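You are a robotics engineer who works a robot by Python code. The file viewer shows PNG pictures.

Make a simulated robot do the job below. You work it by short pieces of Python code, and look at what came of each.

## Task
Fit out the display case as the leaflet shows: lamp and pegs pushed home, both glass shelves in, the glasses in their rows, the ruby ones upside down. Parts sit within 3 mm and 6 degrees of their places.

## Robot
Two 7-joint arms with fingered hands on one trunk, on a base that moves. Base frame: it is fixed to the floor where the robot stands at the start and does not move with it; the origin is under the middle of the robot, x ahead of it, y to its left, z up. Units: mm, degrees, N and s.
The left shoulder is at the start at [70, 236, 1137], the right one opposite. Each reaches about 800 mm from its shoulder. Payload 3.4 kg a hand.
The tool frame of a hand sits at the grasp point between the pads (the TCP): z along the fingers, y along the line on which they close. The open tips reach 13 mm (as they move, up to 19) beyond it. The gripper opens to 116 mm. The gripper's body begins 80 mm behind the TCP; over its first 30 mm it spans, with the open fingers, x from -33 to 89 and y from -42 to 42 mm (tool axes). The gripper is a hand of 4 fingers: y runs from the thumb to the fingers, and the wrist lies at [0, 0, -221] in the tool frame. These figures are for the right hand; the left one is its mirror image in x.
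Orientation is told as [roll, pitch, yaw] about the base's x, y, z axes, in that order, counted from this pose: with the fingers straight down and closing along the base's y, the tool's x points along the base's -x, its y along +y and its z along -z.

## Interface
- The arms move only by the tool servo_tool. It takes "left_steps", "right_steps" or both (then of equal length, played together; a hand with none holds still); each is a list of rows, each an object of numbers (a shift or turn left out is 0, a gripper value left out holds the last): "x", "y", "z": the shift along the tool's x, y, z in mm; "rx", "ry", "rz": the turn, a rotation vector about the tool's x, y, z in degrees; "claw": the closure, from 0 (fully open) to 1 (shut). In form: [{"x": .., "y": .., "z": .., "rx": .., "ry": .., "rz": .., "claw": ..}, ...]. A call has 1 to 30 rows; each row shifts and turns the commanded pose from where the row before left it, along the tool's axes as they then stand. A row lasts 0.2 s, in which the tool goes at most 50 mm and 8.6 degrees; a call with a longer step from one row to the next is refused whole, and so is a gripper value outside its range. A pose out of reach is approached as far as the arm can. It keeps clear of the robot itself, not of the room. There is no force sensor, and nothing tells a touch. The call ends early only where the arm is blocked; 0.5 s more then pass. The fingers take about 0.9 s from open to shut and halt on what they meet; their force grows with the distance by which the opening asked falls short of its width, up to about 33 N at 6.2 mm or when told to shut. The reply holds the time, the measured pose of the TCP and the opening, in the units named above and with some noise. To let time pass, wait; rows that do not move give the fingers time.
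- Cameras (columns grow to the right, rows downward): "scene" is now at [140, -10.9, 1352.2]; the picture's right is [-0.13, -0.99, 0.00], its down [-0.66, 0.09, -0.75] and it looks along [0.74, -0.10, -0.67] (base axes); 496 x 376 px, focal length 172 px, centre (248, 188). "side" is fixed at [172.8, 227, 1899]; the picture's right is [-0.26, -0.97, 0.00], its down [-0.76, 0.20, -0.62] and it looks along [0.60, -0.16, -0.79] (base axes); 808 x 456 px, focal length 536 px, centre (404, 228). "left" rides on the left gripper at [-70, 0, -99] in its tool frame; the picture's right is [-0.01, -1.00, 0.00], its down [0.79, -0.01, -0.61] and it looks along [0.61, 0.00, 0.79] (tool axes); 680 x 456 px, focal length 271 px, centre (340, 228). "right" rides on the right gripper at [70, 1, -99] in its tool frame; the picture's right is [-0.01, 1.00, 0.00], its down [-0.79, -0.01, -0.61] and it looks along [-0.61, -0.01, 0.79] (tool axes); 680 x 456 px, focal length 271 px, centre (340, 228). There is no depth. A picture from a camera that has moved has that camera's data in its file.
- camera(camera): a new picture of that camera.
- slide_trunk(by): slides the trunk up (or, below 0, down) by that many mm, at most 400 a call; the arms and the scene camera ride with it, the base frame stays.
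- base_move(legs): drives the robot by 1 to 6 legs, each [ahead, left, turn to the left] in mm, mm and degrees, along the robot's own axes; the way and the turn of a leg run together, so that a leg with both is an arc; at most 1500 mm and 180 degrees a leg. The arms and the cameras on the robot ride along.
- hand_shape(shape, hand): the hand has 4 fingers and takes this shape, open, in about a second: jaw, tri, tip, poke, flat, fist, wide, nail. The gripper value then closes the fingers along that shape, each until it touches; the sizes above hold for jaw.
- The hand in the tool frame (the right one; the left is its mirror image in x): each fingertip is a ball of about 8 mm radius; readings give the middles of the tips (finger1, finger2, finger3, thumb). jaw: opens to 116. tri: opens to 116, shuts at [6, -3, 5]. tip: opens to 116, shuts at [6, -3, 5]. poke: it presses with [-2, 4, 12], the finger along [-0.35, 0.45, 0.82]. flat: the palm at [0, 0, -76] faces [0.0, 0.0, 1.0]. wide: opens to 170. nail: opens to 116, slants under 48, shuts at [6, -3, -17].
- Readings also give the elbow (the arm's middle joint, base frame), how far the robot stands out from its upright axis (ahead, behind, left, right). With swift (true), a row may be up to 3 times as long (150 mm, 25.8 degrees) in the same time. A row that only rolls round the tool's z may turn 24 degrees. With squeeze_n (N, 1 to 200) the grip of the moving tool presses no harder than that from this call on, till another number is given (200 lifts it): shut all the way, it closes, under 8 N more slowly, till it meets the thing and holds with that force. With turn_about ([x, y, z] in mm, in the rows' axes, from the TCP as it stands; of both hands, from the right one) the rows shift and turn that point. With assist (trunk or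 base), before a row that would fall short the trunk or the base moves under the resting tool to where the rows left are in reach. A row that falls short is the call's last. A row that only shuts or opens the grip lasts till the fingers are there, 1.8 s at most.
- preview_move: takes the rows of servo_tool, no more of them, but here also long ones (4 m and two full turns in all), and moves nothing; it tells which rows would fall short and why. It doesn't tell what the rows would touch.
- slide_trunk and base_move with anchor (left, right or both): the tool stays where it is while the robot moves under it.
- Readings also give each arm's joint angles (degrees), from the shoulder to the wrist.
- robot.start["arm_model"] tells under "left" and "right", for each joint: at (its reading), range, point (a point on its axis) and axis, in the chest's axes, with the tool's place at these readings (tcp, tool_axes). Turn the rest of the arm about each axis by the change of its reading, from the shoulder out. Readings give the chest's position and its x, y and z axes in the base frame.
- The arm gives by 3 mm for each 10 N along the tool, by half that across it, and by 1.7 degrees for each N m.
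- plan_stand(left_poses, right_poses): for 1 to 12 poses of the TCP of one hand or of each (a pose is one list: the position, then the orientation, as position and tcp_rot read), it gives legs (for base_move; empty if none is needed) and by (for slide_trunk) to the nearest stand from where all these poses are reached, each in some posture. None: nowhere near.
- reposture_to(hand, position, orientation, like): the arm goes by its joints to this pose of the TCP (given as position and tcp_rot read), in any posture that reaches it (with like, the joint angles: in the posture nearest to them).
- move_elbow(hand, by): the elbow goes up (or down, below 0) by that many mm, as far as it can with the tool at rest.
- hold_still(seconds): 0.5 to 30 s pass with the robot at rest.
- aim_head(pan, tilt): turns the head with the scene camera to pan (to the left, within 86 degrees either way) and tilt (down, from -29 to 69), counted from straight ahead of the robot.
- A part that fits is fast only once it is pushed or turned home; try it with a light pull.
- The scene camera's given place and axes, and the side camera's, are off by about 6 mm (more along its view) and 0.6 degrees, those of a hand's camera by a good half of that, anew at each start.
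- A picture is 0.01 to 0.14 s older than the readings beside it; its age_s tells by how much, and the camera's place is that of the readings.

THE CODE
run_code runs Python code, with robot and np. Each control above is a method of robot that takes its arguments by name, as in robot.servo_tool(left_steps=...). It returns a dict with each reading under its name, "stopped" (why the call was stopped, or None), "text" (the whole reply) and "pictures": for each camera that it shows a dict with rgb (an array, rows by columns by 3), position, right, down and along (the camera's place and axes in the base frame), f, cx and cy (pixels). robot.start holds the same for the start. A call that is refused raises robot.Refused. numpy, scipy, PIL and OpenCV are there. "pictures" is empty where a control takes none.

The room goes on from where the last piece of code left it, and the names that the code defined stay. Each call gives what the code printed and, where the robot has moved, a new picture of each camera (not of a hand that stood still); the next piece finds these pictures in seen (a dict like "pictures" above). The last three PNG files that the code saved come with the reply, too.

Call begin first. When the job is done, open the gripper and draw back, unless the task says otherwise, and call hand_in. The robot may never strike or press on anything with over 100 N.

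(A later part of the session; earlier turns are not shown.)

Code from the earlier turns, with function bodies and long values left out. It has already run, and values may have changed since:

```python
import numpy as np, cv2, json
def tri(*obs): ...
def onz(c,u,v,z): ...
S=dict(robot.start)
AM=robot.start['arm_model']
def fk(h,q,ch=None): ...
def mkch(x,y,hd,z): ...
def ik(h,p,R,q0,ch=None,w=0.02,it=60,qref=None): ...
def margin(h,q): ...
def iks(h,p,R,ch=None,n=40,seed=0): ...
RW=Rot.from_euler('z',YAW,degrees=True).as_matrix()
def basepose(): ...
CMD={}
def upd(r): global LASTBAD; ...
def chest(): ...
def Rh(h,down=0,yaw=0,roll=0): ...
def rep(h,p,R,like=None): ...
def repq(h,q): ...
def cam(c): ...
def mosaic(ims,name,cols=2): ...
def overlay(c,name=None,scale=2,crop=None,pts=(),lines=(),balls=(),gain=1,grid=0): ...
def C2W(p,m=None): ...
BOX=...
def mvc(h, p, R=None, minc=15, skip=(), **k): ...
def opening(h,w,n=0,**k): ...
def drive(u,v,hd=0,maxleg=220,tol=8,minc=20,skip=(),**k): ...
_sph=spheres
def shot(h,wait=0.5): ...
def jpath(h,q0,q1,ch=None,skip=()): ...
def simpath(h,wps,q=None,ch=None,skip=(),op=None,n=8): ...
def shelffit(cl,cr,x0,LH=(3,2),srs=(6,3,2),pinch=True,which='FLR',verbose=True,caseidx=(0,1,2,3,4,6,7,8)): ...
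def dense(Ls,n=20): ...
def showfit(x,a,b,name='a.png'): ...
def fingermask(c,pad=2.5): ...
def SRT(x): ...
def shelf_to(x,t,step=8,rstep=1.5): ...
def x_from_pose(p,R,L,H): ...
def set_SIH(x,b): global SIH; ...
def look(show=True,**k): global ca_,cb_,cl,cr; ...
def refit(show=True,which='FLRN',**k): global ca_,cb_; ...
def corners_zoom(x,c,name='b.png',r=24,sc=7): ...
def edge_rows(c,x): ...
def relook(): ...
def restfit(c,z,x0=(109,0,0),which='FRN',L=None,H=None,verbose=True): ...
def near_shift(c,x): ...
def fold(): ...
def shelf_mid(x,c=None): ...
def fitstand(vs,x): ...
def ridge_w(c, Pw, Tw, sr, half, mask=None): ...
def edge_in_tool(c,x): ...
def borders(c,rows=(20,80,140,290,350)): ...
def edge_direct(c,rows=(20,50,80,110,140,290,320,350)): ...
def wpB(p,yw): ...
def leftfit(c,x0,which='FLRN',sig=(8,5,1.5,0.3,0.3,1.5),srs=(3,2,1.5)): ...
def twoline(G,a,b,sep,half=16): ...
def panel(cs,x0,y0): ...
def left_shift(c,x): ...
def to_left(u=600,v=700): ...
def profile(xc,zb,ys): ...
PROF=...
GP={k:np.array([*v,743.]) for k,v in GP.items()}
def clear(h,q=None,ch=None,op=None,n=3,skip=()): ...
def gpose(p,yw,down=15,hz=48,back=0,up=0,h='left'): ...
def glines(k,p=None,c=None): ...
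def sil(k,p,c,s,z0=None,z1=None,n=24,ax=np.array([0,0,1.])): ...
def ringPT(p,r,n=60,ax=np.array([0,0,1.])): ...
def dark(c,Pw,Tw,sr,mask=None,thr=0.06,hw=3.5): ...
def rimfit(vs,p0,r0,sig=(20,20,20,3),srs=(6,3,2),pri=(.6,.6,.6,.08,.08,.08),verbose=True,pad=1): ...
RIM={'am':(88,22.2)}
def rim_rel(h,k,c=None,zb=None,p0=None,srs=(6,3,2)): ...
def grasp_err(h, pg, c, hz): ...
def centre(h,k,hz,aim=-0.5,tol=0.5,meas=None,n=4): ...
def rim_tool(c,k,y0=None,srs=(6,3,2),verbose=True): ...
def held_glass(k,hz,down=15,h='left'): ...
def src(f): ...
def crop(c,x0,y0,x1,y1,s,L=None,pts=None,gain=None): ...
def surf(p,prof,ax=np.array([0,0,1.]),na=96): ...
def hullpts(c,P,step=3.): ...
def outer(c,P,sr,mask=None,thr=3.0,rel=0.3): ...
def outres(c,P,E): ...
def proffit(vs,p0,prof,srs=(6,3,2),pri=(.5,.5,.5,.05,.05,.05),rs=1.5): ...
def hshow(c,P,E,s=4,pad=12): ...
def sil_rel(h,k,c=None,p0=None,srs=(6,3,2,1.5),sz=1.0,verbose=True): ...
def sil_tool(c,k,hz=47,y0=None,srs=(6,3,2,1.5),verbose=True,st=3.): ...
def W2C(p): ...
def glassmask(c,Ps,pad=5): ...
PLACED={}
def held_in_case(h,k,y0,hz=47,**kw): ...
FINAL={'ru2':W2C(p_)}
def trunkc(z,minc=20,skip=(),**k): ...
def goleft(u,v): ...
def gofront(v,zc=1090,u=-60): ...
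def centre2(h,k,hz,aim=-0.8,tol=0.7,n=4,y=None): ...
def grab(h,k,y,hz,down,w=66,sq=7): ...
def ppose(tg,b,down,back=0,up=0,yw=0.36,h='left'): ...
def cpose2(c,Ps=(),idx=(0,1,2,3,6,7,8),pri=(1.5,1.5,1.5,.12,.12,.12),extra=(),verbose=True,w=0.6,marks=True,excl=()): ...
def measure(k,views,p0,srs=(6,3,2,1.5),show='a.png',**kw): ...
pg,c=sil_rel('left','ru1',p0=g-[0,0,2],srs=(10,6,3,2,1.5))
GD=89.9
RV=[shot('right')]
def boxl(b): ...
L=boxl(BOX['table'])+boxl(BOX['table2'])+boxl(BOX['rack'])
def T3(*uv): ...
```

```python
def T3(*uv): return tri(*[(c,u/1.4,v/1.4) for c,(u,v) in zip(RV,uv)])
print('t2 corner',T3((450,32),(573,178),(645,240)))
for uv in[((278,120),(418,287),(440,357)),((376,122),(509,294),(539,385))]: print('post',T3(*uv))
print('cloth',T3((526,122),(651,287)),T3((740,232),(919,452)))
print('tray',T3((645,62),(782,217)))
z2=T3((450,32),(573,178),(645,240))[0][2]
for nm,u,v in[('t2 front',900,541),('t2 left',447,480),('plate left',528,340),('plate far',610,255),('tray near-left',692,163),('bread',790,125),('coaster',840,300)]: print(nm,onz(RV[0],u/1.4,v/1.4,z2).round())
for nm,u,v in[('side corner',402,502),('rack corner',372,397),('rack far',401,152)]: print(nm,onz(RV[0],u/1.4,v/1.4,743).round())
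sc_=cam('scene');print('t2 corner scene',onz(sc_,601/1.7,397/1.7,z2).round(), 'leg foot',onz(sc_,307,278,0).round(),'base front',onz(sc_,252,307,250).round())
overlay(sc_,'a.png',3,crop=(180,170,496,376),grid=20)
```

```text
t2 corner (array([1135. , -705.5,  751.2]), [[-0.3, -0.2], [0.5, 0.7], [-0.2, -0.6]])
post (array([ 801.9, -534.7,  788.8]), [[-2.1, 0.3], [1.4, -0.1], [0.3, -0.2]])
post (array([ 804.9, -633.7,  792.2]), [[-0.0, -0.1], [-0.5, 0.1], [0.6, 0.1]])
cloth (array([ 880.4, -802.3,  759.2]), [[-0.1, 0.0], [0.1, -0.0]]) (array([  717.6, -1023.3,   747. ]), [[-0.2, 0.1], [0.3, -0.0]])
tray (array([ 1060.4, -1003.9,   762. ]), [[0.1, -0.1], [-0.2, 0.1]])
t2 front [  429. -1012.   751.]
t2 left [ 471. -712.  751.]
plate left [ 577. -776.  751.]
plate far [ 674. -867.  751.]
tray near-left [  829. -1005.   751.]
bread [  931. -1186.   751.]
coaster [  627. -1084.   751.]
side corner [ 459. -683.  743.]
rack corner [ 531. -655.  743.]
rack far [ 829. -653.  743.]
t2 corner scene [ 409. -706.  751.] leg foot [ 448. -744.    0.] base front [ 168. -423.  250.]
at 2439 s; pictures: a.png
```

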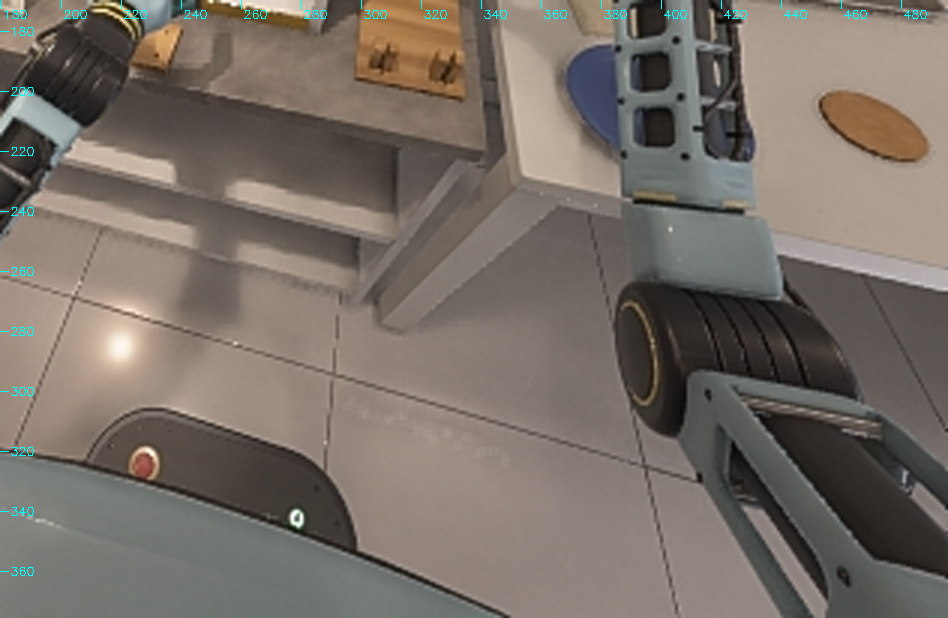

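```python
BOX.update(table=(446,1150,-685,420,0,742),table2=(405,1150,-2500,-703,0,753),plate=(465,690,-1010,-770,750,785),tray=(820,1080,-1400,-995,750,830),rack=(525,832,-660,-500,742,756),postsB=(785,824,-648,-515,742,794),postsF=(535,585,-648,-515,742,794))
GP['st2']=np.array([936,-497.4,741.5]);GP['st3']=np.array([1021.4,-528.4,741.5]);GP['st1']=np.array([915,-364,741.5]);GP['am3']=np.array([930,-268,741.5]);RIM['st']=(107,22.0)
def stand_eval(h,k,yw,ch,dn=5,hz=80,back=55,skip=(),op=68,seeds=None):
    best=None;g=GP[k];p,R=gpose(g,yw,dn,hz,0,0,h)
    wr=p-221*R[:,2];sh=ch[1]@np.array([67.9,-236.6 if h=='right' else 236.6,0])+ch[0];D=np.linalg.norm(wr-sh)
    if D>556:return None
    for q0 in seeds:
        q,e=ik(h,p,R,q0,ch)
        if e>0.5:continue
        c0=clear(h,q,ch,op,n=1,skip=(k,)+skip)[0];q1,e=ik(h,*gpose(g,yw,dn,hz,back,0,h),q,ch)
        if e>0.5:continue
        c1=clear(h,q1,ch,op,n=1,skip=(k,)+skip)[0];m=min(margin(h,q).min(),margin(h,q1).min(),abs(q[5]));sc=min(min(c0,c1)[0],30)+min(m,15)
        if best is None or sc>best[0]:best=(round(sc,1),round(D),min(c0,c1),round(m),q.round().tolist())
    return best
seeds=[[10,60,0,60,0,-60,95],[30,70,-60,60,60,60,-30],[0,70,60,60,-60,-60,150],[20,60,0,50,90,-60,0]]
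for k,skip,yws in[('st2',(),(30,45,60,75)),('st3',('st2',),(20,30,45,60)),('st1',('st2','st3'),(60,70,80,90))]:
    out=[]
    for yw in yws:
        for bv in(-850,-770,-690,-610):
            for zc in(1000,1070,1140):
                r=stand_eval('right',k,yw,mkch(155,bv,90,zc),skip=skip,seeds=seeds)
                if r:out.append((r,yw,bv,zc))
    out.sort(key=lambda o:-o[0][0]);print(k);[print('  ',o) for o in out[:7]]
```

```text
st2
   ((30, 516, (15, 'finger', 'st3'), 37, [-3.0, 106.0, -75.0, 66.0, 94.0, 65.0, 129.0]), 75, -850, 1000)
   ((30, 542, (15, 'finger', 'st3'), 39, [-6.0, 92.0, -70.0, 53.0, 90.0, 65.0, 127.0]), 75, -850, 1070)
   ((30, 512, (15, 'finger', 'st3'), 25, [-6.0, 108.0, -89.0, 68.0, 102.0, 80.0, 130.0]), 75, -770, 1000)
   ((30, 538, (15, 'finger', 'st3'), 25, [-13.0, 94.0, -82.0, 55.0, 102.0, 80.0, 129.0]), 75, -770, 1070)
   ((30, 545, (15, 'finger', 'st3'), 26, [-35.0, 37.0, 78.0, 51.0, 129.0, -68.0, -6.0]), 75, -690, 1070)
   ((np.float64(26.4), 540, (12, 'elbow', 'postsF'), 14, [-48.0, 36.0, 90.0, 54.0, 133.0, -75.0, 1.0]), 75, -610, 1000)
   ((np.float64(25.2), 520, (15, 'finger', 'st3'), 10, [-8.0, 104.0, -104.0, 64.0, 109.0, 95.0, 134.0]), 75, -690, 1000)
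st3
   ((41, 545, (26, 'wrist', 'table2'), 39, [-9.0, 100.0, -70.0, 52.0, 103.0, 56.0, 133.0]), 60, -850, 1000)
   ((41, 542, (26, 'wrist', 'table2'), 34, [-13.0, 101.0, -87.0, 53.0, 114.0, 70.0, 137.0]), 60, -770, 1000)
   ((41, 551, (26, 'wrist', 'table2'), 21, [-16.0, 95.0, -104.0, 48.0, 126.0, 83.0, 144.0]), 60, -690, 1000)
   ((26, 506, (11, 'wrist', 'postsB'), 29, [-12.0, 108.0, -66.0, 70.0, 131.0, 49.0, 109.0]), 45, -850, 1000)
   ((26, 532, (11, 'wrist', 'postsB'), 28, [-19.0, 94.0, -53.0, 58.0, 125.0, 49.0, 106.0]), 45, -850, 1070)
   ((26, 497, (11, 'wrist', 'postsB'), 30, [-15.0, 111.0, -80.0, 73.0, 131.0, 62.0, 121.0]), 45, -770, 1000)
   ((26, 524, (11, 'wrist', 'postsB'), 27, [-26.0, 98.0, -66.0, 62.0, 131.0, 62.0, 117.0]), 45, -770, 1070)
st1
   ((42, 548, (27, 'box', 'table'), 24, [-3.0, 99.0, -80.0, 50.0, 82.0, 81.0, 140.0]), 90, -690, 1000)
   ((np.float64(23.7), 549, (15, 'elbow', 'caseR'), 9, [-5.0, 98.0, -98.0, 49.0, 95.0, 96.0, 140.0]), 90, -610, 1000)
   ((16, 546, (1, 'wrist', 'postsB'), 32, [17.0, 89.0, -55.0, 51.0, 54.0, 41.0, 140.0]), 80, -850, 1000)
   ((16, 523, (1, 'wrist', 'postsB'), 39, [2.0, 102.0, -67.0, 63.0, 82.0, 58.0, 130.0]), 80, -770, 1000)
   ((16, 548, (1, 'wrist', 'postsB'), 42, [3.0, 88.0, -65.0, 49.0, 75.0, 58.0, 130.0]), 80, -770, 1070)
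   ((16, 511, (1, 'wrist', 'postsB'), 31, [-3.0, 108.0, -81.0, 68.0, 93.0, 74.0, 129.0]), 80, -690, 1000)
   ((16, 537, (1, 'wrist', 'postsB'), 31, [-7.0, 94.0, -76.0, 56.0, 91.0, 74.0, 128.0]), 80, -690, 1070)
at 2439 s; pictures: none, as the robot has not moved
```

```python
mvc('right',[560,-690,980],Rh('right',15,0),step=30);mvc('right',[498,-719,918],Rh('right',15,0),step=30)
drive(-250,-620,0,maxleg=400);drive(-280,-790,90,maxleg=400)
print(CMD['right'][0],S['right_joint angles'],S['stands out'],chest()[0])
b=basepose();ch=mkch(-280,-790,90,1040);off=np.array([-435,0,0])
g=GP['st2']
q=simpath('right',[(np.array([560,-400,900])+off,Rh('right',10,80)),(np.array([720,-520,930])+off,Rh('right',5,70)),(gpose(g,70,5,80,60,110,'right')[0]+off,Rh('right',5,70))],ch=ch,op=68)
ch=mkch(155,-790,90,1040)
simpath('right',[gpose(g,70,5,80,60,0,'right'),gpose(g,70,5,80,0,0,'right'),gpose(g,70,5,80,0,120,'right')],q=q,ch=ch,op=68,skip=('st2',))
```

```text
right -> [ 560. -690.  980.] err [-0.3  2.7 -0.6] [-0.1  -0.4   0.11] q [ 16   6  -3 120   1 -61  96] open 115.4
   clear [(158, 'tip', 'caseR'), (159, 'tip', 'postsF'), (169, 'tip', 'plate')] elbow [ 114. -716.  843.]
right -> [ 498. -719.  918.] err [-1.   4.2 -0.3] [-0.15 -0.3   0.12] q [ -4  10   3 130   5 -50  96] open 115.4
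   clear [(104, 'tip', 'postsF'), (106, 'tip', 'plate'), (133, 'box', 'table2')] elbow [  14. -735.  821.]
base [-247.4 -618.4    0.4] legs 1 t 2445.0 clear (97, 'tip', 'shelf1', 'left')
base [-280.1 -791.3   89.9] legs 2 t 2449.9 clear (134, 'tip', 'plate', 'right')
[ -12.98 -236.75  919.  ] [-4.2, 9.7, 2.5, 129.6, 5.4, -50.1, 95.5] [593.0, 263.0, 373.0, 342.0] [-280.63 -794.34 1093.5 ]
[ 125. -400.  900.] e 32.3 q [-58.  26.  44. 143.  32. -13. 108.] elbow [  96. -911.  897.] (266, 'elbow', 'table2')
[ 285. -520.  930.] e 29.6 q [-60.   5.  73. 136. 105. -24.  46.] elbow [  10. -952.  899.] (199, 'tip', 'table')
[ 479. -558.  932.] e 0.0 q [-47.  32.  84.  87. 121. -48.  26.] elbow [ 127. -877.  890.] (111, 'finger', 'postsF')
[ 914. -558.  822.] e 0.0 q [-35.  28.  76.  76. 122. -51.   7.] elbow [ 545. -847.  849.] (-6, 'elbow', 'plate')
[ 934. -502.  822.] e 0.0 q [-29.  36.  69.  69. 120. -47.   7.] elbow [ 572. -812.  854.] (-6, 'elbow', 'plate')
[ 934. -502.  942.] e 0.0 q [-43.  41.  79.  82. 117. -43.  28.] elbow [ 593. -845.  900.] (3, 'elbow', 'plate')
at 2450 s; pictures: scene, right, left, side
```

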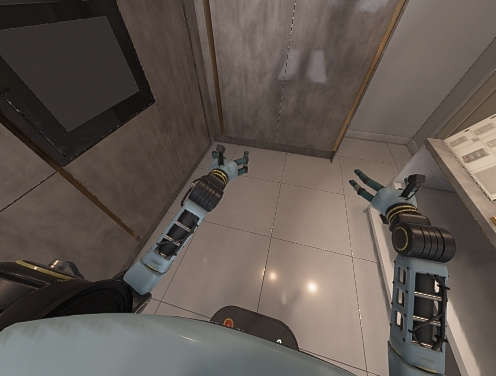

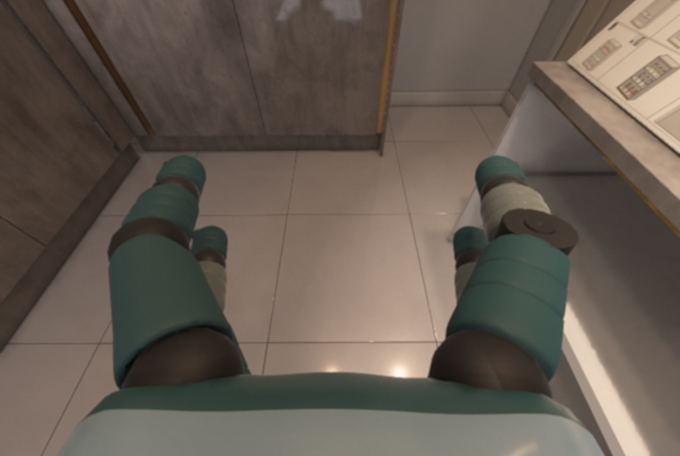

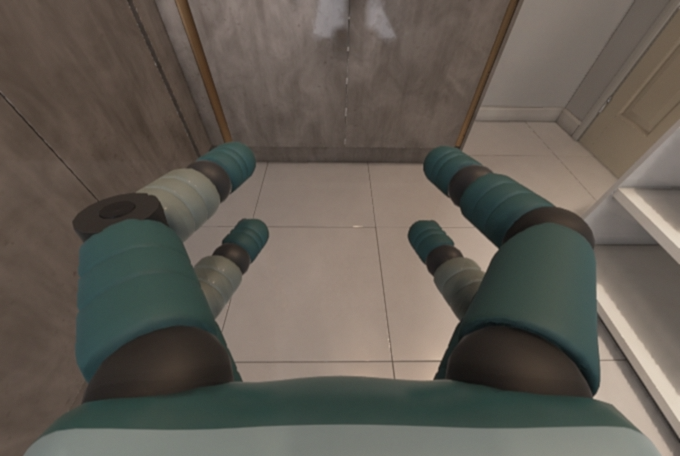

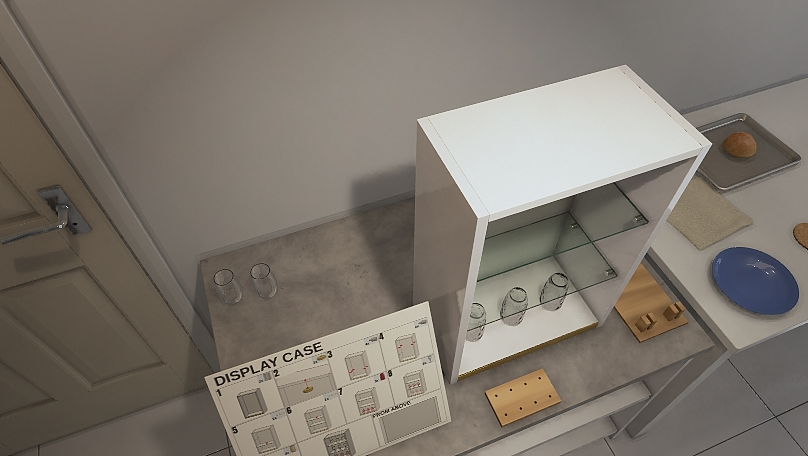

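```python
def selfmotion(h,q,ch,op=68,skip=(),step=6,n=70):
    p,R,_,_=fk(h,q,ch);rg=np.array(AM[h]['range']);out=[]
    for sg in(1,-1):
        qq=np.array(q,float);prev=None;o=[]
        for i in range(n):
            pp,RR,pts,ax=fk(h,qq,ch);J=np.vstack([np.cross(ax,pp-pts).T,200*ax.T]);nv=np.linalg.svd(J)[2][-1]
            if prev is None: nv=nv*sg
            elif nv@prev<0:nv=-nv
            prev=nv;q2=qq+nv*step
            if margin(h,q2).min()<2:break
            qq,e=ik(h,p,R,q2,ch)
            if e>0.5:break
            o.append(qq)
        out=o[::-1]+[np.array(q,float)] if sg==1 else out+o
    return out
ch=mkch(155,-790,90,1040);p,R=gpose(g,70,5,80,0,0,'right')
for q0 in([-29,36,69,69,120,-47,7],[-6,105,-80,65,95,70,130],[-6,105,-80,65,-85,-70,-50]):
    q,e=ik('right',p,R,q0,ch);print('family',e)
    for qq in selfmotion('right',q,ch)[::4]: print('  ',qq.round(),fk('right',qq,ch)[2][3].round(),clear('right',qq,ch,68,n=2,skip=('st2','st3')))
```

```text
family 0.01402110008919778
   [164.  76. 103.  69. -72. -76. -56.] [ 664. -706. 1075.] [(23, 'wrist', 'postsB'), (26, 'wrist', 'table2')]
   [145.  74. 114.  69. -65. -80. -55.] [ 662. -685. 1073.] [(23, 'wrist', 'postsB'), (26, 'wrist', 'table2')]
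   [126.  71. 124.  69. -56. -85. -52.] [ 658. -660. 1065.] [(23, 'wrist', 'postsB'), (26, 'wrist', 'table2')]
   [108.  66. 130.  69. -45. -91. -47.] [ 651. -631. 1050.] [(23, 'wrist', 'postsB'), (26, 'wrist', 'table2')]
   [ 92.  60. 131.  69. -31. -96. -40.] [ 639. -604. 1025.] [(23, 'wrist', 'postsB'), (26, 'wrist', 'table2')]
   [  78.   54.  129.   69.  -15. -100.  -32.] [ 625. -585.  991.] [(23, 'wrist', 'postsB'), (26, 'wrist', 'table2')]
   [  65.   47.  125.   69.    1. -101.  -22.] [ 608. -577.  954.] [(23, 'wrist', 'postsB'), (26, 'wrist', 'table2')]
   [ 53.  42. 120.  69.  17. -99. -13.] [ 592. -581.  915.] [(23, 'wrist', 'postsB'), (26, 'wrist', 'table2')]
   [ 40.  37. 113.  69.  34. -95.  -4.] [ 577. -599.  878.] [(14, 'elbow', 'postsF'), (17, 'fore', 'postsB')]
   [ 28.  33. 106.  69.  49. -89.   3.] [ 565. -629.  848.] [(-16, 'elbow', 'postsF'), (15, 'fore', 'postsB')]
   [ 15.  31.  97.  69.  65. -80.   9.] [ 557. -669.  827.] [(-31, 'elbow', 'postsF'), (1, 'elbow', 'rack')]
   [  2.  30.  89.  69.  80. -70.  12.] [ 555. -714.  819.] [(-5, 'elbow', 'plate'), (-4, 'elbow', 'table2')]
   [-11.  32.  80.  69.  95. -60.  12.] [ 559. -759.  825.] [(-29, 'elbow', 'plate'), (2, 'elbow', 'table2')]
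   [-23.  34.  73.  69. 112. -51.  10.] [ 567. -797.  842.] [(-13, 'elbow', 'plate'), (19, 'elbow', 'table2')]
   [-34.  37.  66.  69. 129. -44.   4.] [ 578. -825.  866.] [(11, 'elbow', 'plate'), (23, 'wrist', 'postsB')]
   [-44.  41.  61.  69. 148. -39.  -5.] [ 590. -843.  893.] [(23, 'wrist', 'postsB'), (26, 'wrist', 'table2')]
family 0.00187656015758006
   [ 130.  136. -122.   69.  -19.   37.  168.] [ 598. -850.  911.] [(23, 'wrist', 'postsB'), (26, 'wrist', 'table2')]
   [ 122.  132. -126.   69.   -1.   36.  157.] [ 610. -855.  938.] [(23, 'wrist', 'postsB'), (26, 'wrist', 'table2')]
   [ 113.  128. -129.   69.   18.   37.  147.] [ 621. -854.  964.] [(23, 'wrist', 'postsB'), (26, 'wrist', 'table2')]
   [ 103.  123. -131.   69.   37.   40.  137.] [ 632. -846.  992.] [(23, 'wrist', 'postsB'), (26, 'wrist', 'table2')]
   [  91.  118. -131.   69.   54.   45.  129.] [ 644. -830. 1019.] [(23, 'wrist', 'postsB'), (26, 'wrist', 'table2')]
   [  75.  112. -129.   69.   69.   52.  124.] [ 653. -807. 1043.] [(23, 'wrist', 'postsB'), (26, 'wrist', 'table2')]
   [  58.  108. -122.   69.   81.   58.  122.] [ 659. -782. 1060.] [(23, 'wrist', 'postsB'), (26, 'wrist', 'table2')]
   [  39.  105. -112.   69.   90.   64.  122.] [ 663. -759. 1069.] [(23, 'wrist', 'postsB'), (26, 'wrist', 'table2')]
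   [  20.  104. -100.   69.   97.   68.  122.] [ 664. -740. 1073.] [(23, 'wrist', 'postsB'), (26, 'wrist', 'table2')]
   [  0. 103. -88.  69. 103.  72. 123.] [ 664. -721. 1075.] [(23, 'wrist', 'postsB'), (26, 'wrist', 'table2')]
   [-19. 104. -75.  69. 109.  76. 124.] [ 664. -703. 1075.] [(23, 'wrist', 'postsB'), (26, 'wrist', 'table2')]
   [-38. 106. -64.  69. 116.  81. 126.] [ 662. -681. 1072.] [(23, 'wrist', 'postsB'), (26, 'wrist', 'table2')]
   [-57. 109. -55.  69. 125.  86. 129.] [ 657. -656. 1064.] [(23, 'wrist', 'postsB'), (26, 'wrist', 'table2')]
family 0.0018766043787545477
   [ 113.  128. -129.   69. -162.  -37.  -33.] [ 621. -854.  964.] [(22, 'wrist', 'postsB'), (26, 'wrist', 'table2')]
   [ 103.  123. -131.   69. -143.  -40.  -43.] [ 632. -846.  992.] [(22, 'wrist', 'postsB'), (26, 'wrist', 'table2')]
   [  91.  118. -131.   69. -126.  -45.  -51.] [ 644. -830. 1019.] [(22, 'wrist', 'postsB'), (26, 'wrist', 'table2')]
   [  75.  112. -129.   69. -111.  -52.  -56.] [ 653. -807. 1043.] [(22, 'wrist', 'postsB'), (26, 'wrist', 'table2')]
   [  58.  108. -122.   69.  -99.  -58.  -58.] [ 659. -782. 1060.] [(23, 'wrist', 'postsB'), (26, 'wrist', 'table2')]
   [  39.  105. -112.   69.  -90.  -64.  -58.] [ 663. -759. 1069.] [(23, 'wrist', 'postsB'), (26, 'wrist', 'table2')]
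   [  20.  104. -100.   69.  -83.  -68.  -58.] [ 664. -740. 1073.] [(23, 'wrist', 'postsB'), (26, 'wrist', 'table2')]
   [  0. 103. -88.  69. -77. -72. -57.] [ 664. -721. 1075.] [(23, 'wrist', 'postsB'), (26, 'wrist', 'table2')]
   [-19. 104. -75.  69. -71. -76. -56.] [ 664. -703. 1075.] [(23, 'wrist', 'postsB'), (26, 'wrist', 'table2')]
   [-38. 106. -64.  69. -64. -81. -54.] [ 662. -681. 1072.] [(23, 'wrist', 'postsB'), (26, 'wrist', 'table2')]
   [-57. 109. -55.  69. -55. -86. -51.] [ 657. -656. 1064.] [(23, 'wrist', 'postsB'), (26, 'wrist', 'table2')]
at 2450 s; pictures: none, as the robot has not moved
```

```python
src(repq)
for q0 in([20,104,-100,69,97,68,122],[20,104,-100,69,-83,-68,-58]):
    print('family',q0);ch=mkch(155,-790,90,1040)
    q,e=ik('right',*gpose(g,70,5,80,0,0,'right'),q0,ch)
    q=simpath('right',[gpose(g,70,5,80,60,0,'right'),gpose(g,70,5,80,60,110,'right'),gpose(g,70,5,80,0,0,'right'),gpose(g,70,5,80,0,120,'right'),([900,-620,930],Rh('right',5,35)),([1020,-700,900],Rh('right',5,0))],q=q,ch=ch,op=68,skip=('st2','st3'))
    tg=C2W((GD,0,950.1));ch=mkch(-290,-330,90,1200)
    q,e=ik('right',*gpose(tg,0,5,80,120,10,'right'),q,ch);print(q.round(),e)
    simpath('right',[gpose(tg,0,5,80,120,10,'right'),gpose(tg,0,5,80,0,5,'right')],q=q,ch=ch,op=68)
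```

```text
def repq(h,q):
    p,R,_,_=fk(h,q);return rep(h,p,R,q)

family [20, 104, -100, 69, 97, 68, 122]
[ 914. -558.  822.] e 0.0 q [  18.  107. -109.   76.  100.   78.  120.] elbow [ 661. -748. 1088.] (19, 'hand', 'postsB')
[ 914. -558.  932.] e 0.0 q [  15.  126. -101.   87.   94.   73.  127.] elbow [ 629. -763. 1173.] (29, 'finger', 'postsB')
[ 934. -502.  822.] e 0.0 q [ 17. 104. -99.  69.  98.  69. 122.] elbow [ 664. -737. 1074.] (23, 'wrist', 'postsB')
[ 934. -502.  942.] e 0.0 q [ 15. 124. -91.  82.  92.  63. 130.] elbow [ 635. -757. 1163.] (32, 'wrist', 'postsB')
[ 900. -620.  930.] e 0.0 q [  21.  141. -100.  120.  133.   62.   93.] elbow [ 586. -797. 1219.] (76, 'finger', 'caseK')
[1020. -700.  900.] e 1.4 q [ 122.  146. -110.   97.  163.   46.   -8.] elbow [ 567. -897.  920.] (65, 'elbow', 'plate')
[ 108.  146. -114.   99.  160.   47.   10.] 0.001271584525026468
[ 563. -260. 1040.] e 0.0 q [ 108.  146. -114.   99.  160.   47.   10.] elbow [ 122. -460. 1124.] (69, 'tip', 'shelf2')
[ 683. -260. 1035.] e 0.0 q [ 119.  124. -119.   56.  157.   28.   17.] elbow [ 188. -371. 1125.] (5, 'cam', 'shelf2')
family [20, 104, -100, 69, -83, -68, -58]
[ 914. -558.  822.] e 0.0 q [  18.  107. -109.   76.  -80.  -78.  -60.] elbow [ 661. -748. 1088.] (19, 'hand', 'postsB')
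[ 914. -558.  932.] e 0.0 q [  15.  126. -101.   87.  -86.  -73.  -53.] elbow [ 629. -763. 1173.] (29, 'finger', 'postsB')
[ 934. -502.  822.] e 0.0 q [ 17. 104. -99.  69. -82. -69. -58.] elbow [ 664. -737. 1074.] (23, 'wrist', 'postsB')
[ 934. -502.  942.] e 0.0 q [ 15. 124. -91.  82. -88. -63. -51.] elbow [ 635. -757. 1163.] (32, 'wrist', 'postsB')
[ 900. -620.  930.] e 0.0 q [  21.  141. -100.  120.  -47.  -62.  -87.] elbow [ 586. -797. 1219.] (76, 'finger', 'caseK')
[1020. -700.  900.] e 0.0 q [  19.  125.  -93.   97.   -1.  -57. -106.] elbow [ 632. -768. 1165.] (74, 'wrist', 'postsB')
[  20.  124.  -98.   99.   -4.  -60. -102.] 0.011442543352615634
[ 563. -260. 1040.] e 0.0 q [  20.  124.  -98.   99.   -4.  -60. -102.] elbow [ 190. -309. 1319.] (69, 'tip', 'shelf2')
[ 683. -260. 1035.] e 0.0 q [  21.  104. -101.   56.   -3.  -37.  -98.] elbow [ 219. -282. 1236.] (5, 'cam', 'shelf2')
at 2450 s; pictures: none, as the robot has not moved
```

```python
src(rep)
trunkc(1300);drive(-400,-790,90)
QS=np.array([20,110,-100,80,-80,-68,-58.]);q0=np.array(S['right_joint angles'])
print(jpath('right',q0,QS),fk('right',QS)[0].round())
qm=(q0+QS)/2;print(jpath('right',q0,qm),jpath('right',qm,QS),fk('right',qm)[0].round())
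```

```text
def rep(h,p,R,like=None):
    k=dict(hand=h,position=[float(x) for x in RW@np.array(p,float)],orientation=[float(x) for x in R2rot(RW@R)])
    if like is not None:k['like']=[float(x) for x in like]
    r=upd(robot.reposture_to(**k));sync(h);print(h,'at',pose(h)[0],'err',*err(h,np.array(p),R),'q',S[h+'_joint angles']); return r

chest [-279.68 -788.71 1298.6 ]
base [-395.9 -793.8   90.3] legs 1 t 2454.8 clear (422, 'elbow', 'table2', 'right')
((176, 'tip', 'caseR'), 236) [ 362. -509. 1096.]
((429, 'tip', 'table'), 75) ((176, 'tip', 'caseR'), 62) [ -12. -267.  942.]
at 2455 s; pictures: scene, right, left, side
```

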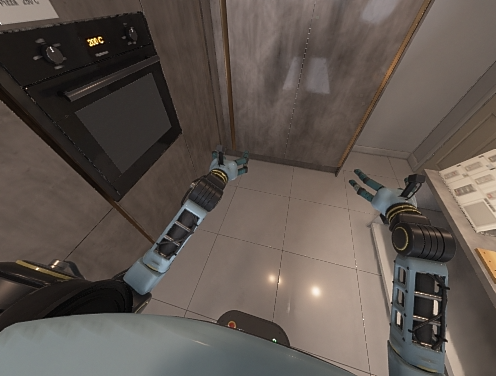

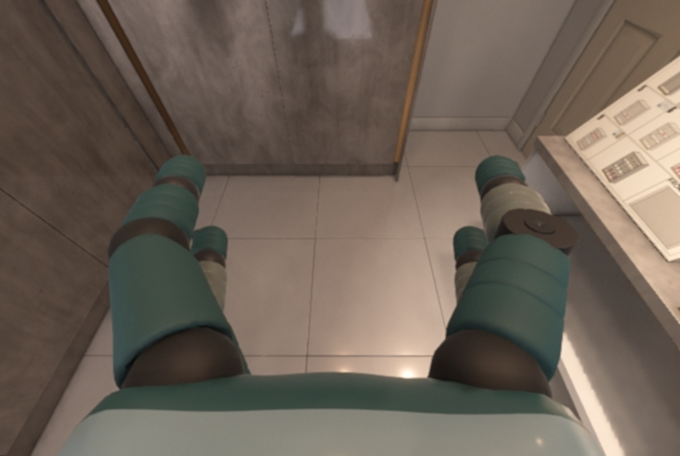

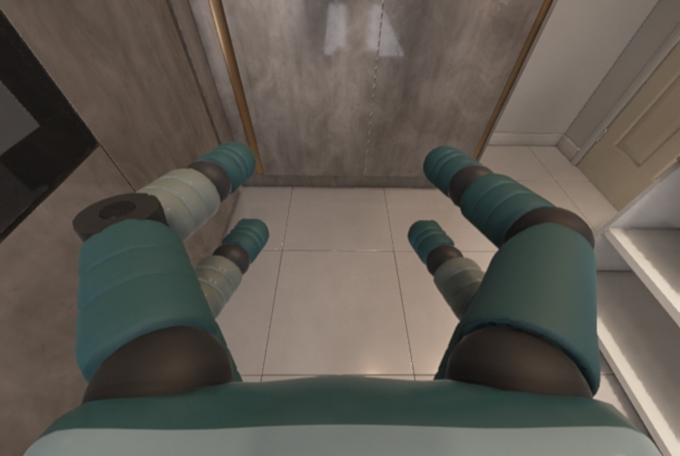

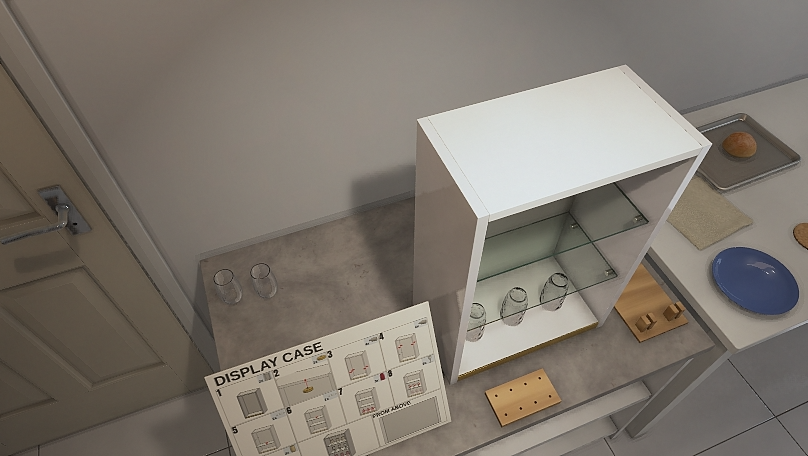

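```python
c=seen['left'] if False else shot('left')
print(onz(c,262,186,0).round(),onz(c,215,262,0).round(),onz(c,478,186,0).round())
repq('right',qm);print(clear('right'))
q1=np.array(S['right_joint angles'])
if abs(q1-qm).max()<30: repq('right',QS);print(clear('right'),(np.array(S['right_elbow'])@RW).round())
```

```text
[-1086.  1067.     0.] [-1219.   472.     0.] [ 356. 1092.    0.]
right at [  -9.44 -268.36  943.  ] err [ 0.5 -0.7  1.3] [-0.03  0.1   0.08] q [5.2, 59.2, -45.7, 105.5, -38.1, -58.6, 17.8]
[(426, 'tip', 'table'), (445, 'tip', 'block'), (448, 'elbow', 'table2')]
right at [ 366.36 -508.74 1093.9 ] err [ 0.3  0.3 -1.2] [-0.25  0.    0.17] q [16.5, 109.7, -98.4, 79.5, -79.0, -69.4, -57.4]
[(173, 'tip', 'caseR'), (195, 'tip', 'shelf2'), (208, 'tip', 'pegRF2')] [ 108. -744. 1357.]
at 2460 s; pictures: scene, right, side
```

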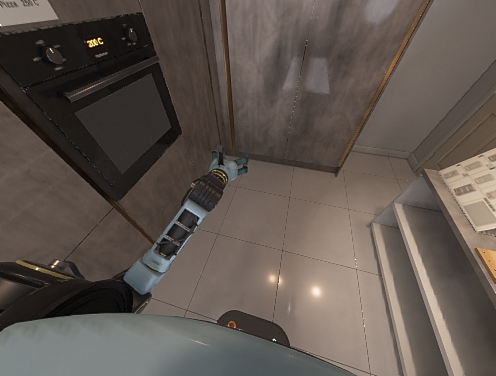

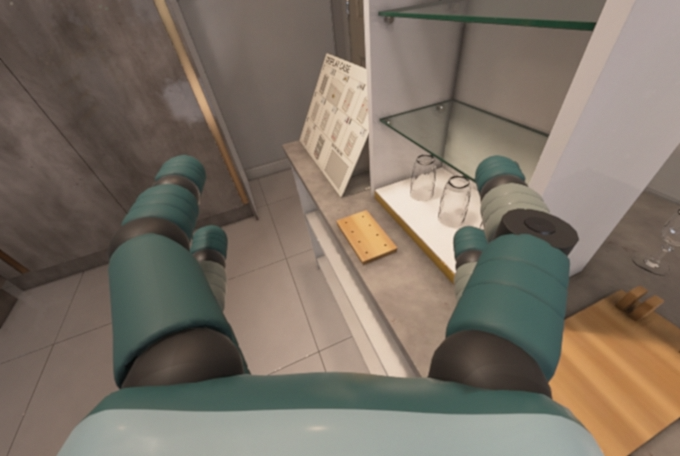

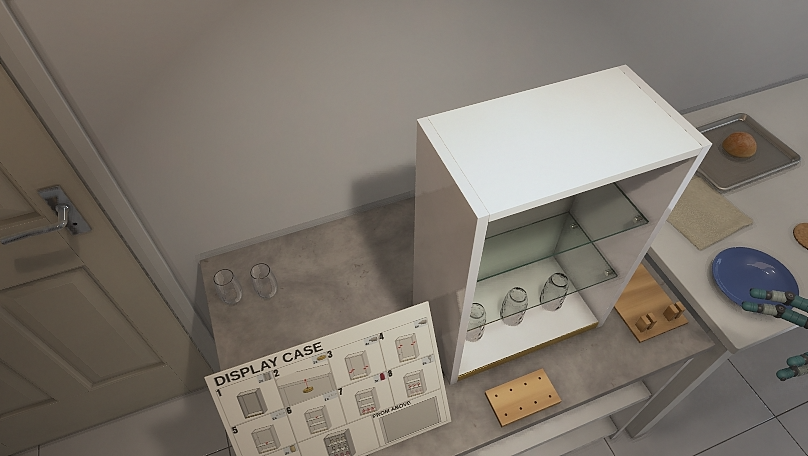

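```python
BOX['kitchen']=(-2000,-1080,-3000,1100,0,2300)
opening('right',68);mvc('right',[362,-600,1090],Rh('right',4,65),step=30);trunkc(1200)
drive(70,-790,90,maxleg=260)
upd(robot.aim_head(pan=-80,tilt=66));sc_=cam('scene');print(S['stands out'],clear('right'),CMD['right'][0])
b=basepose()
overlay(sc_,'a.png',2.5,lines=boxl(BOX['table2'])+boxl(BOX['table'])+boxl((b[0]-228,b[0]+228,b[1]-263,b[1]+230,0,150)))
```

```text
right opening 61.1 [[19.0, 38.1, 4.7], [-19.0, 38.1, 4.9], [-18.8, -39.5, 5.1], [19.0, -37.5, 4.8]]
right -> [ 362. -600. 1090.] err [-1.5  0.1  0.2] [ 0.34  0.02 -0.31] q [  16  110 -114   82  -74  -84  -62] open 68.2
   clear [(241, 'tip', 'caseR'), (265, 'tip', 'shelf2'), (276, 'tip', 'pegRF2')] elbow [ 102. -753. 1358.]
chest [-395.25 -792.45 1201.3 ]
base [  75.3 -794.1   90.1] legs 2 t 2470.7 clear (110, 'tip', 'caseR', 'right')
[596.0, 263.0, 371.0, 809.0] [(111, 'tip', 'caseK'), (111, 'tip', 'caseR'), (133, 'tip', 'shelf1')] [ 834.53 -601.03  988.9 ]
at 2473 s; pictures: scene, right, left, side, a.png
```

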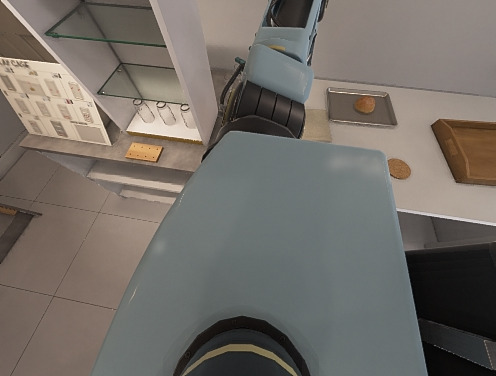

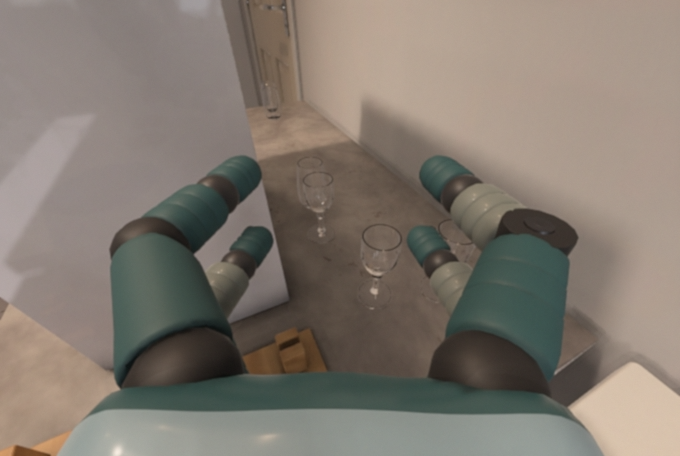

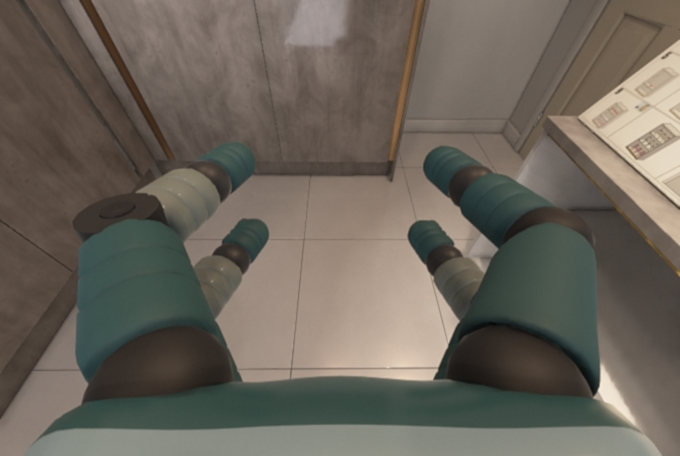

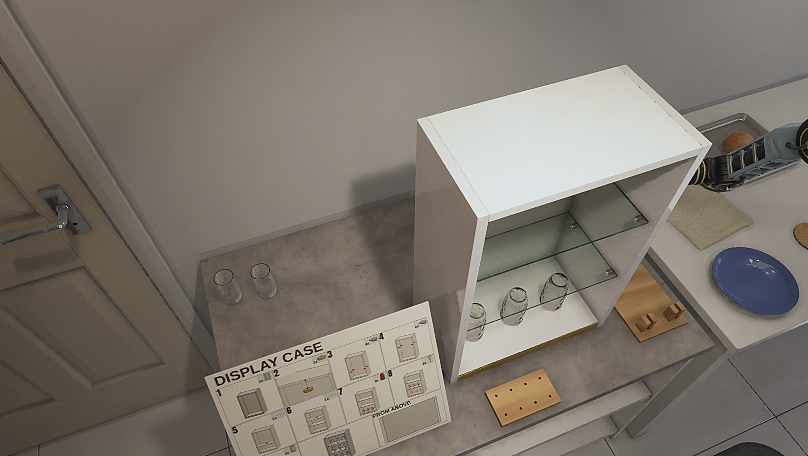

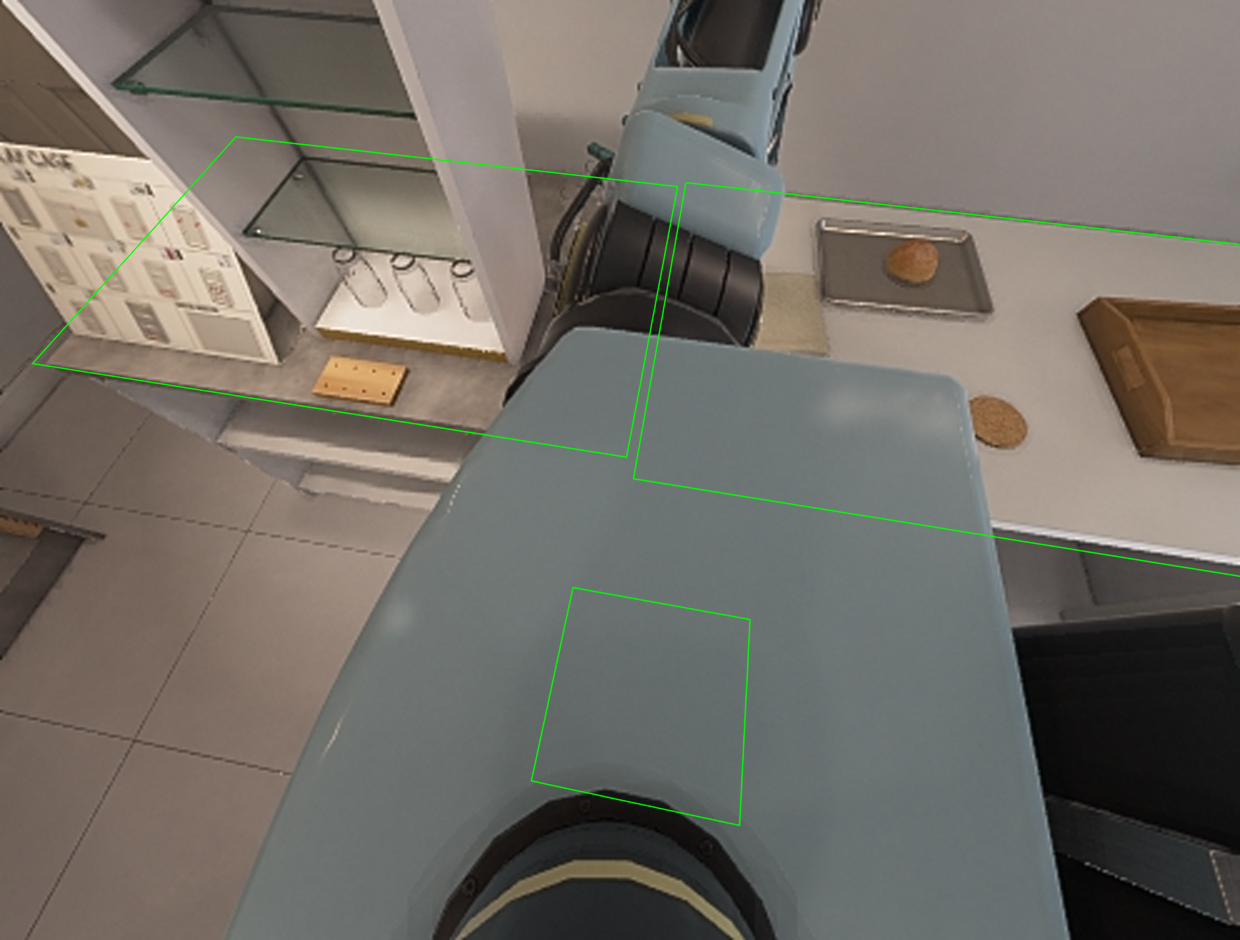

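```python
SV2=[shot('right')]
drive(148,-790,90);trunkc(1130);upd(robot.aim_head(pan=-70,tilt=35));SV2.append(shot('right'));print(CMD['right'][0],S['right_joint angles'],clear('right'))
for k in('st2','st1','st3'):
    y=rimfit(SV2,GP[k]+[0,0,107],22.0,srs=(9,5,3,2))
y=rimfit(SV2,GP['am3']+[0,0,88],22.4,srs=(9,5,3,2))
mosaic([overlay(c,None,2.5,crop=(200,40,560,340),lines=sum([glines(k,c=c) for k in('st1','st2','st3','am3')],[])) for c in SV2],'a.png')
```

```text
base [ 146.1 -789.9   90. ] legs 1 t 2475.3 clear (112, 'tip', 'caseK', 'right')
chest [ 149.24 -786.35 1130.3 ]
[ 906.5  -599.17  919.3 ] [17.4, 109.2, -114.6, 81.0, -73.6, -84.0, -62.0] [(86, 'tip', 'st2'), (90, 'box', 'postsB'), (94, 'tip', 'st3')]
rim [ 933.95 -498.1   851.11   22.08] [58, 58] res 0.07
rim [ 912.75 -347.41  851.49   21.92] [48, 41] res 0.09
rim [1020.   -529.09  851.91   22.03] [7, 25] res 0.05
rim [ 935.97 -176.91  779.06   32.84] [10, 39] res 0.14
at 2479 s; pictures: scene, right, left, side, a.png
```

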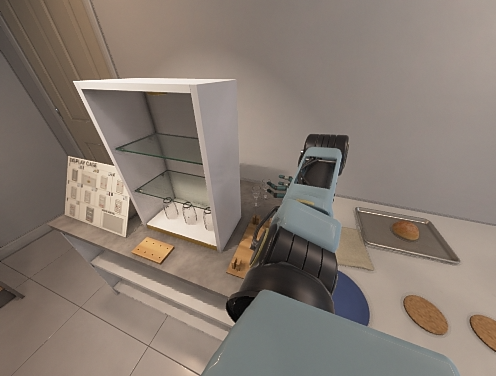

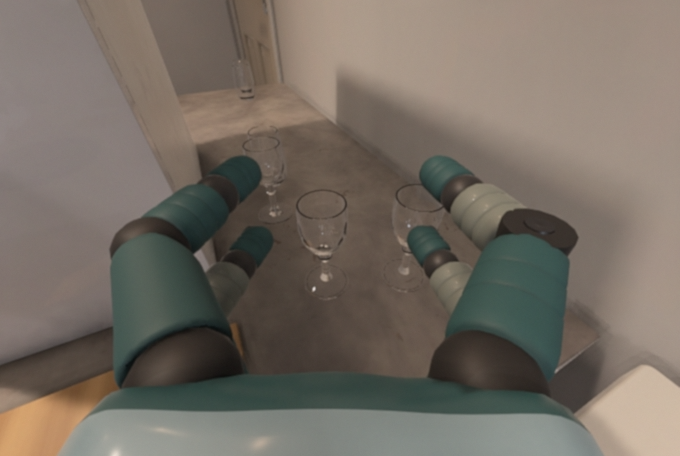

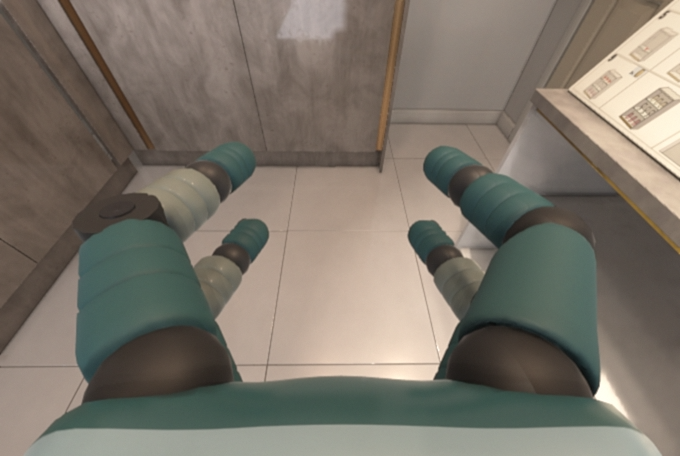

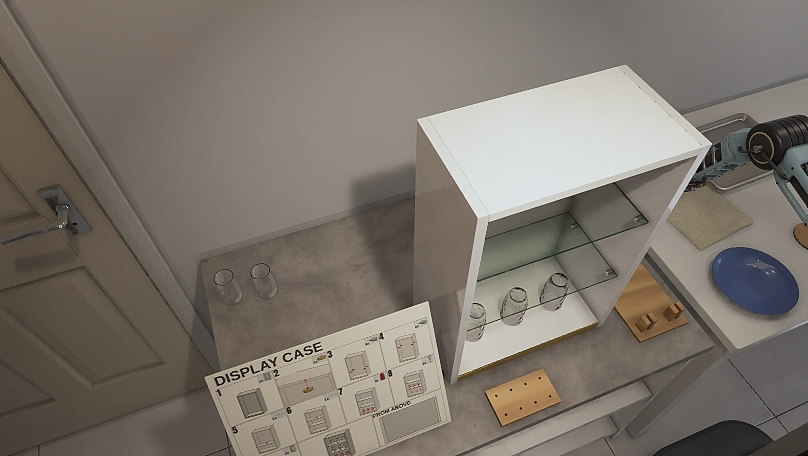

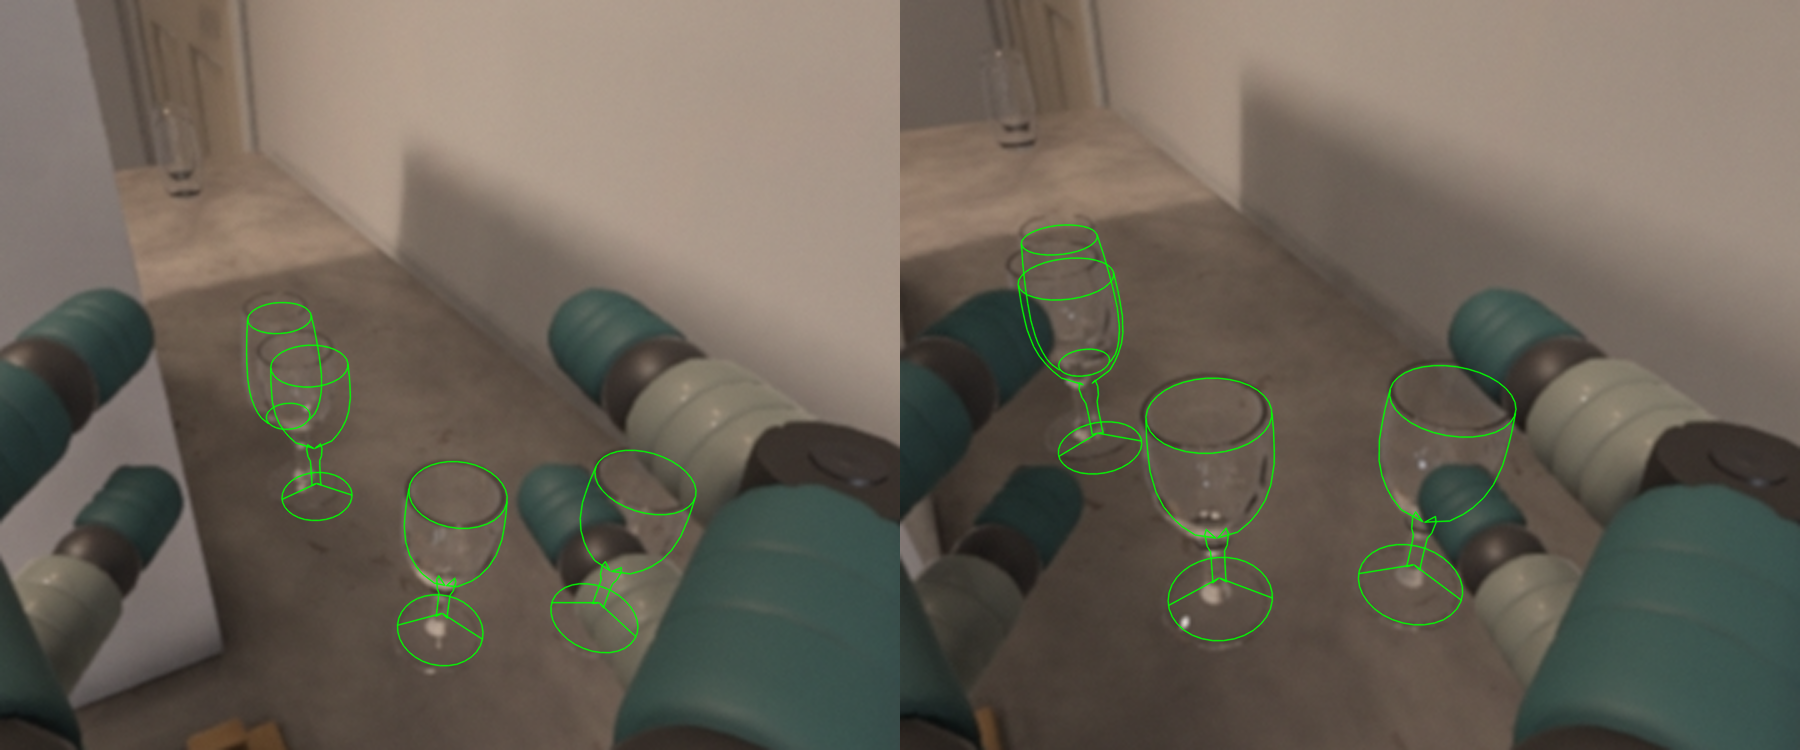

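```python
GP['st2'][:2]=[934,-498];GP['st1'][:2]=[912.7,-347.4];GP['st3'][:2]=[1020,-529];GP['am3'][:2]=[930,-255]
PROF['st']=[(z*109.7/107,r) for z,r in PROF['st']];RIM['st']=(109.7,22.03)
g=GP['st2'];yw=65;dn=4
trunkc(1070);print(CMD['right'][0])
mvc('right',*gpose(g,yw,dn,84,65,0,'right'),step=12,minc=12);c=shot('right');sa=c
pg,_=rim_rel('right','st2',c)
overlay(c,'a.png',3.5,crop=(220,60,460,330),lines=glines('st2',pg,c)[:2]+[l[8:] for l in glines('st2',pg,c)[2:]])
```

```text
chest [ 148.74 -787.2  1068.8 ]
[ 905.31 -599.03  859.1 ]
Traceback (most recent call last):
  File "code345", line 5, in <module>
    mvc('right',*gpose(g,yw,dn,84,65,0,'right'),step=12,minc=12);c=shot('right');sa=c
    ~~~^^^^^^^^^^^^^^^^^^^^^^^^^^^^^^^^^^^^^^^^^^^^^^^^^^^^^^^^^
  File "code39", line 10, in mvc
    if worst[0]<minc: raise Short('too close %s'%(worst,))
                      ^^^^^^^^^^^^^^^^^^^^^^^^^^^^^^^^^^^^
Short: too close (11, 'hand', 'postsB')
at 2480 s; pictures: scene, right, left, side
```

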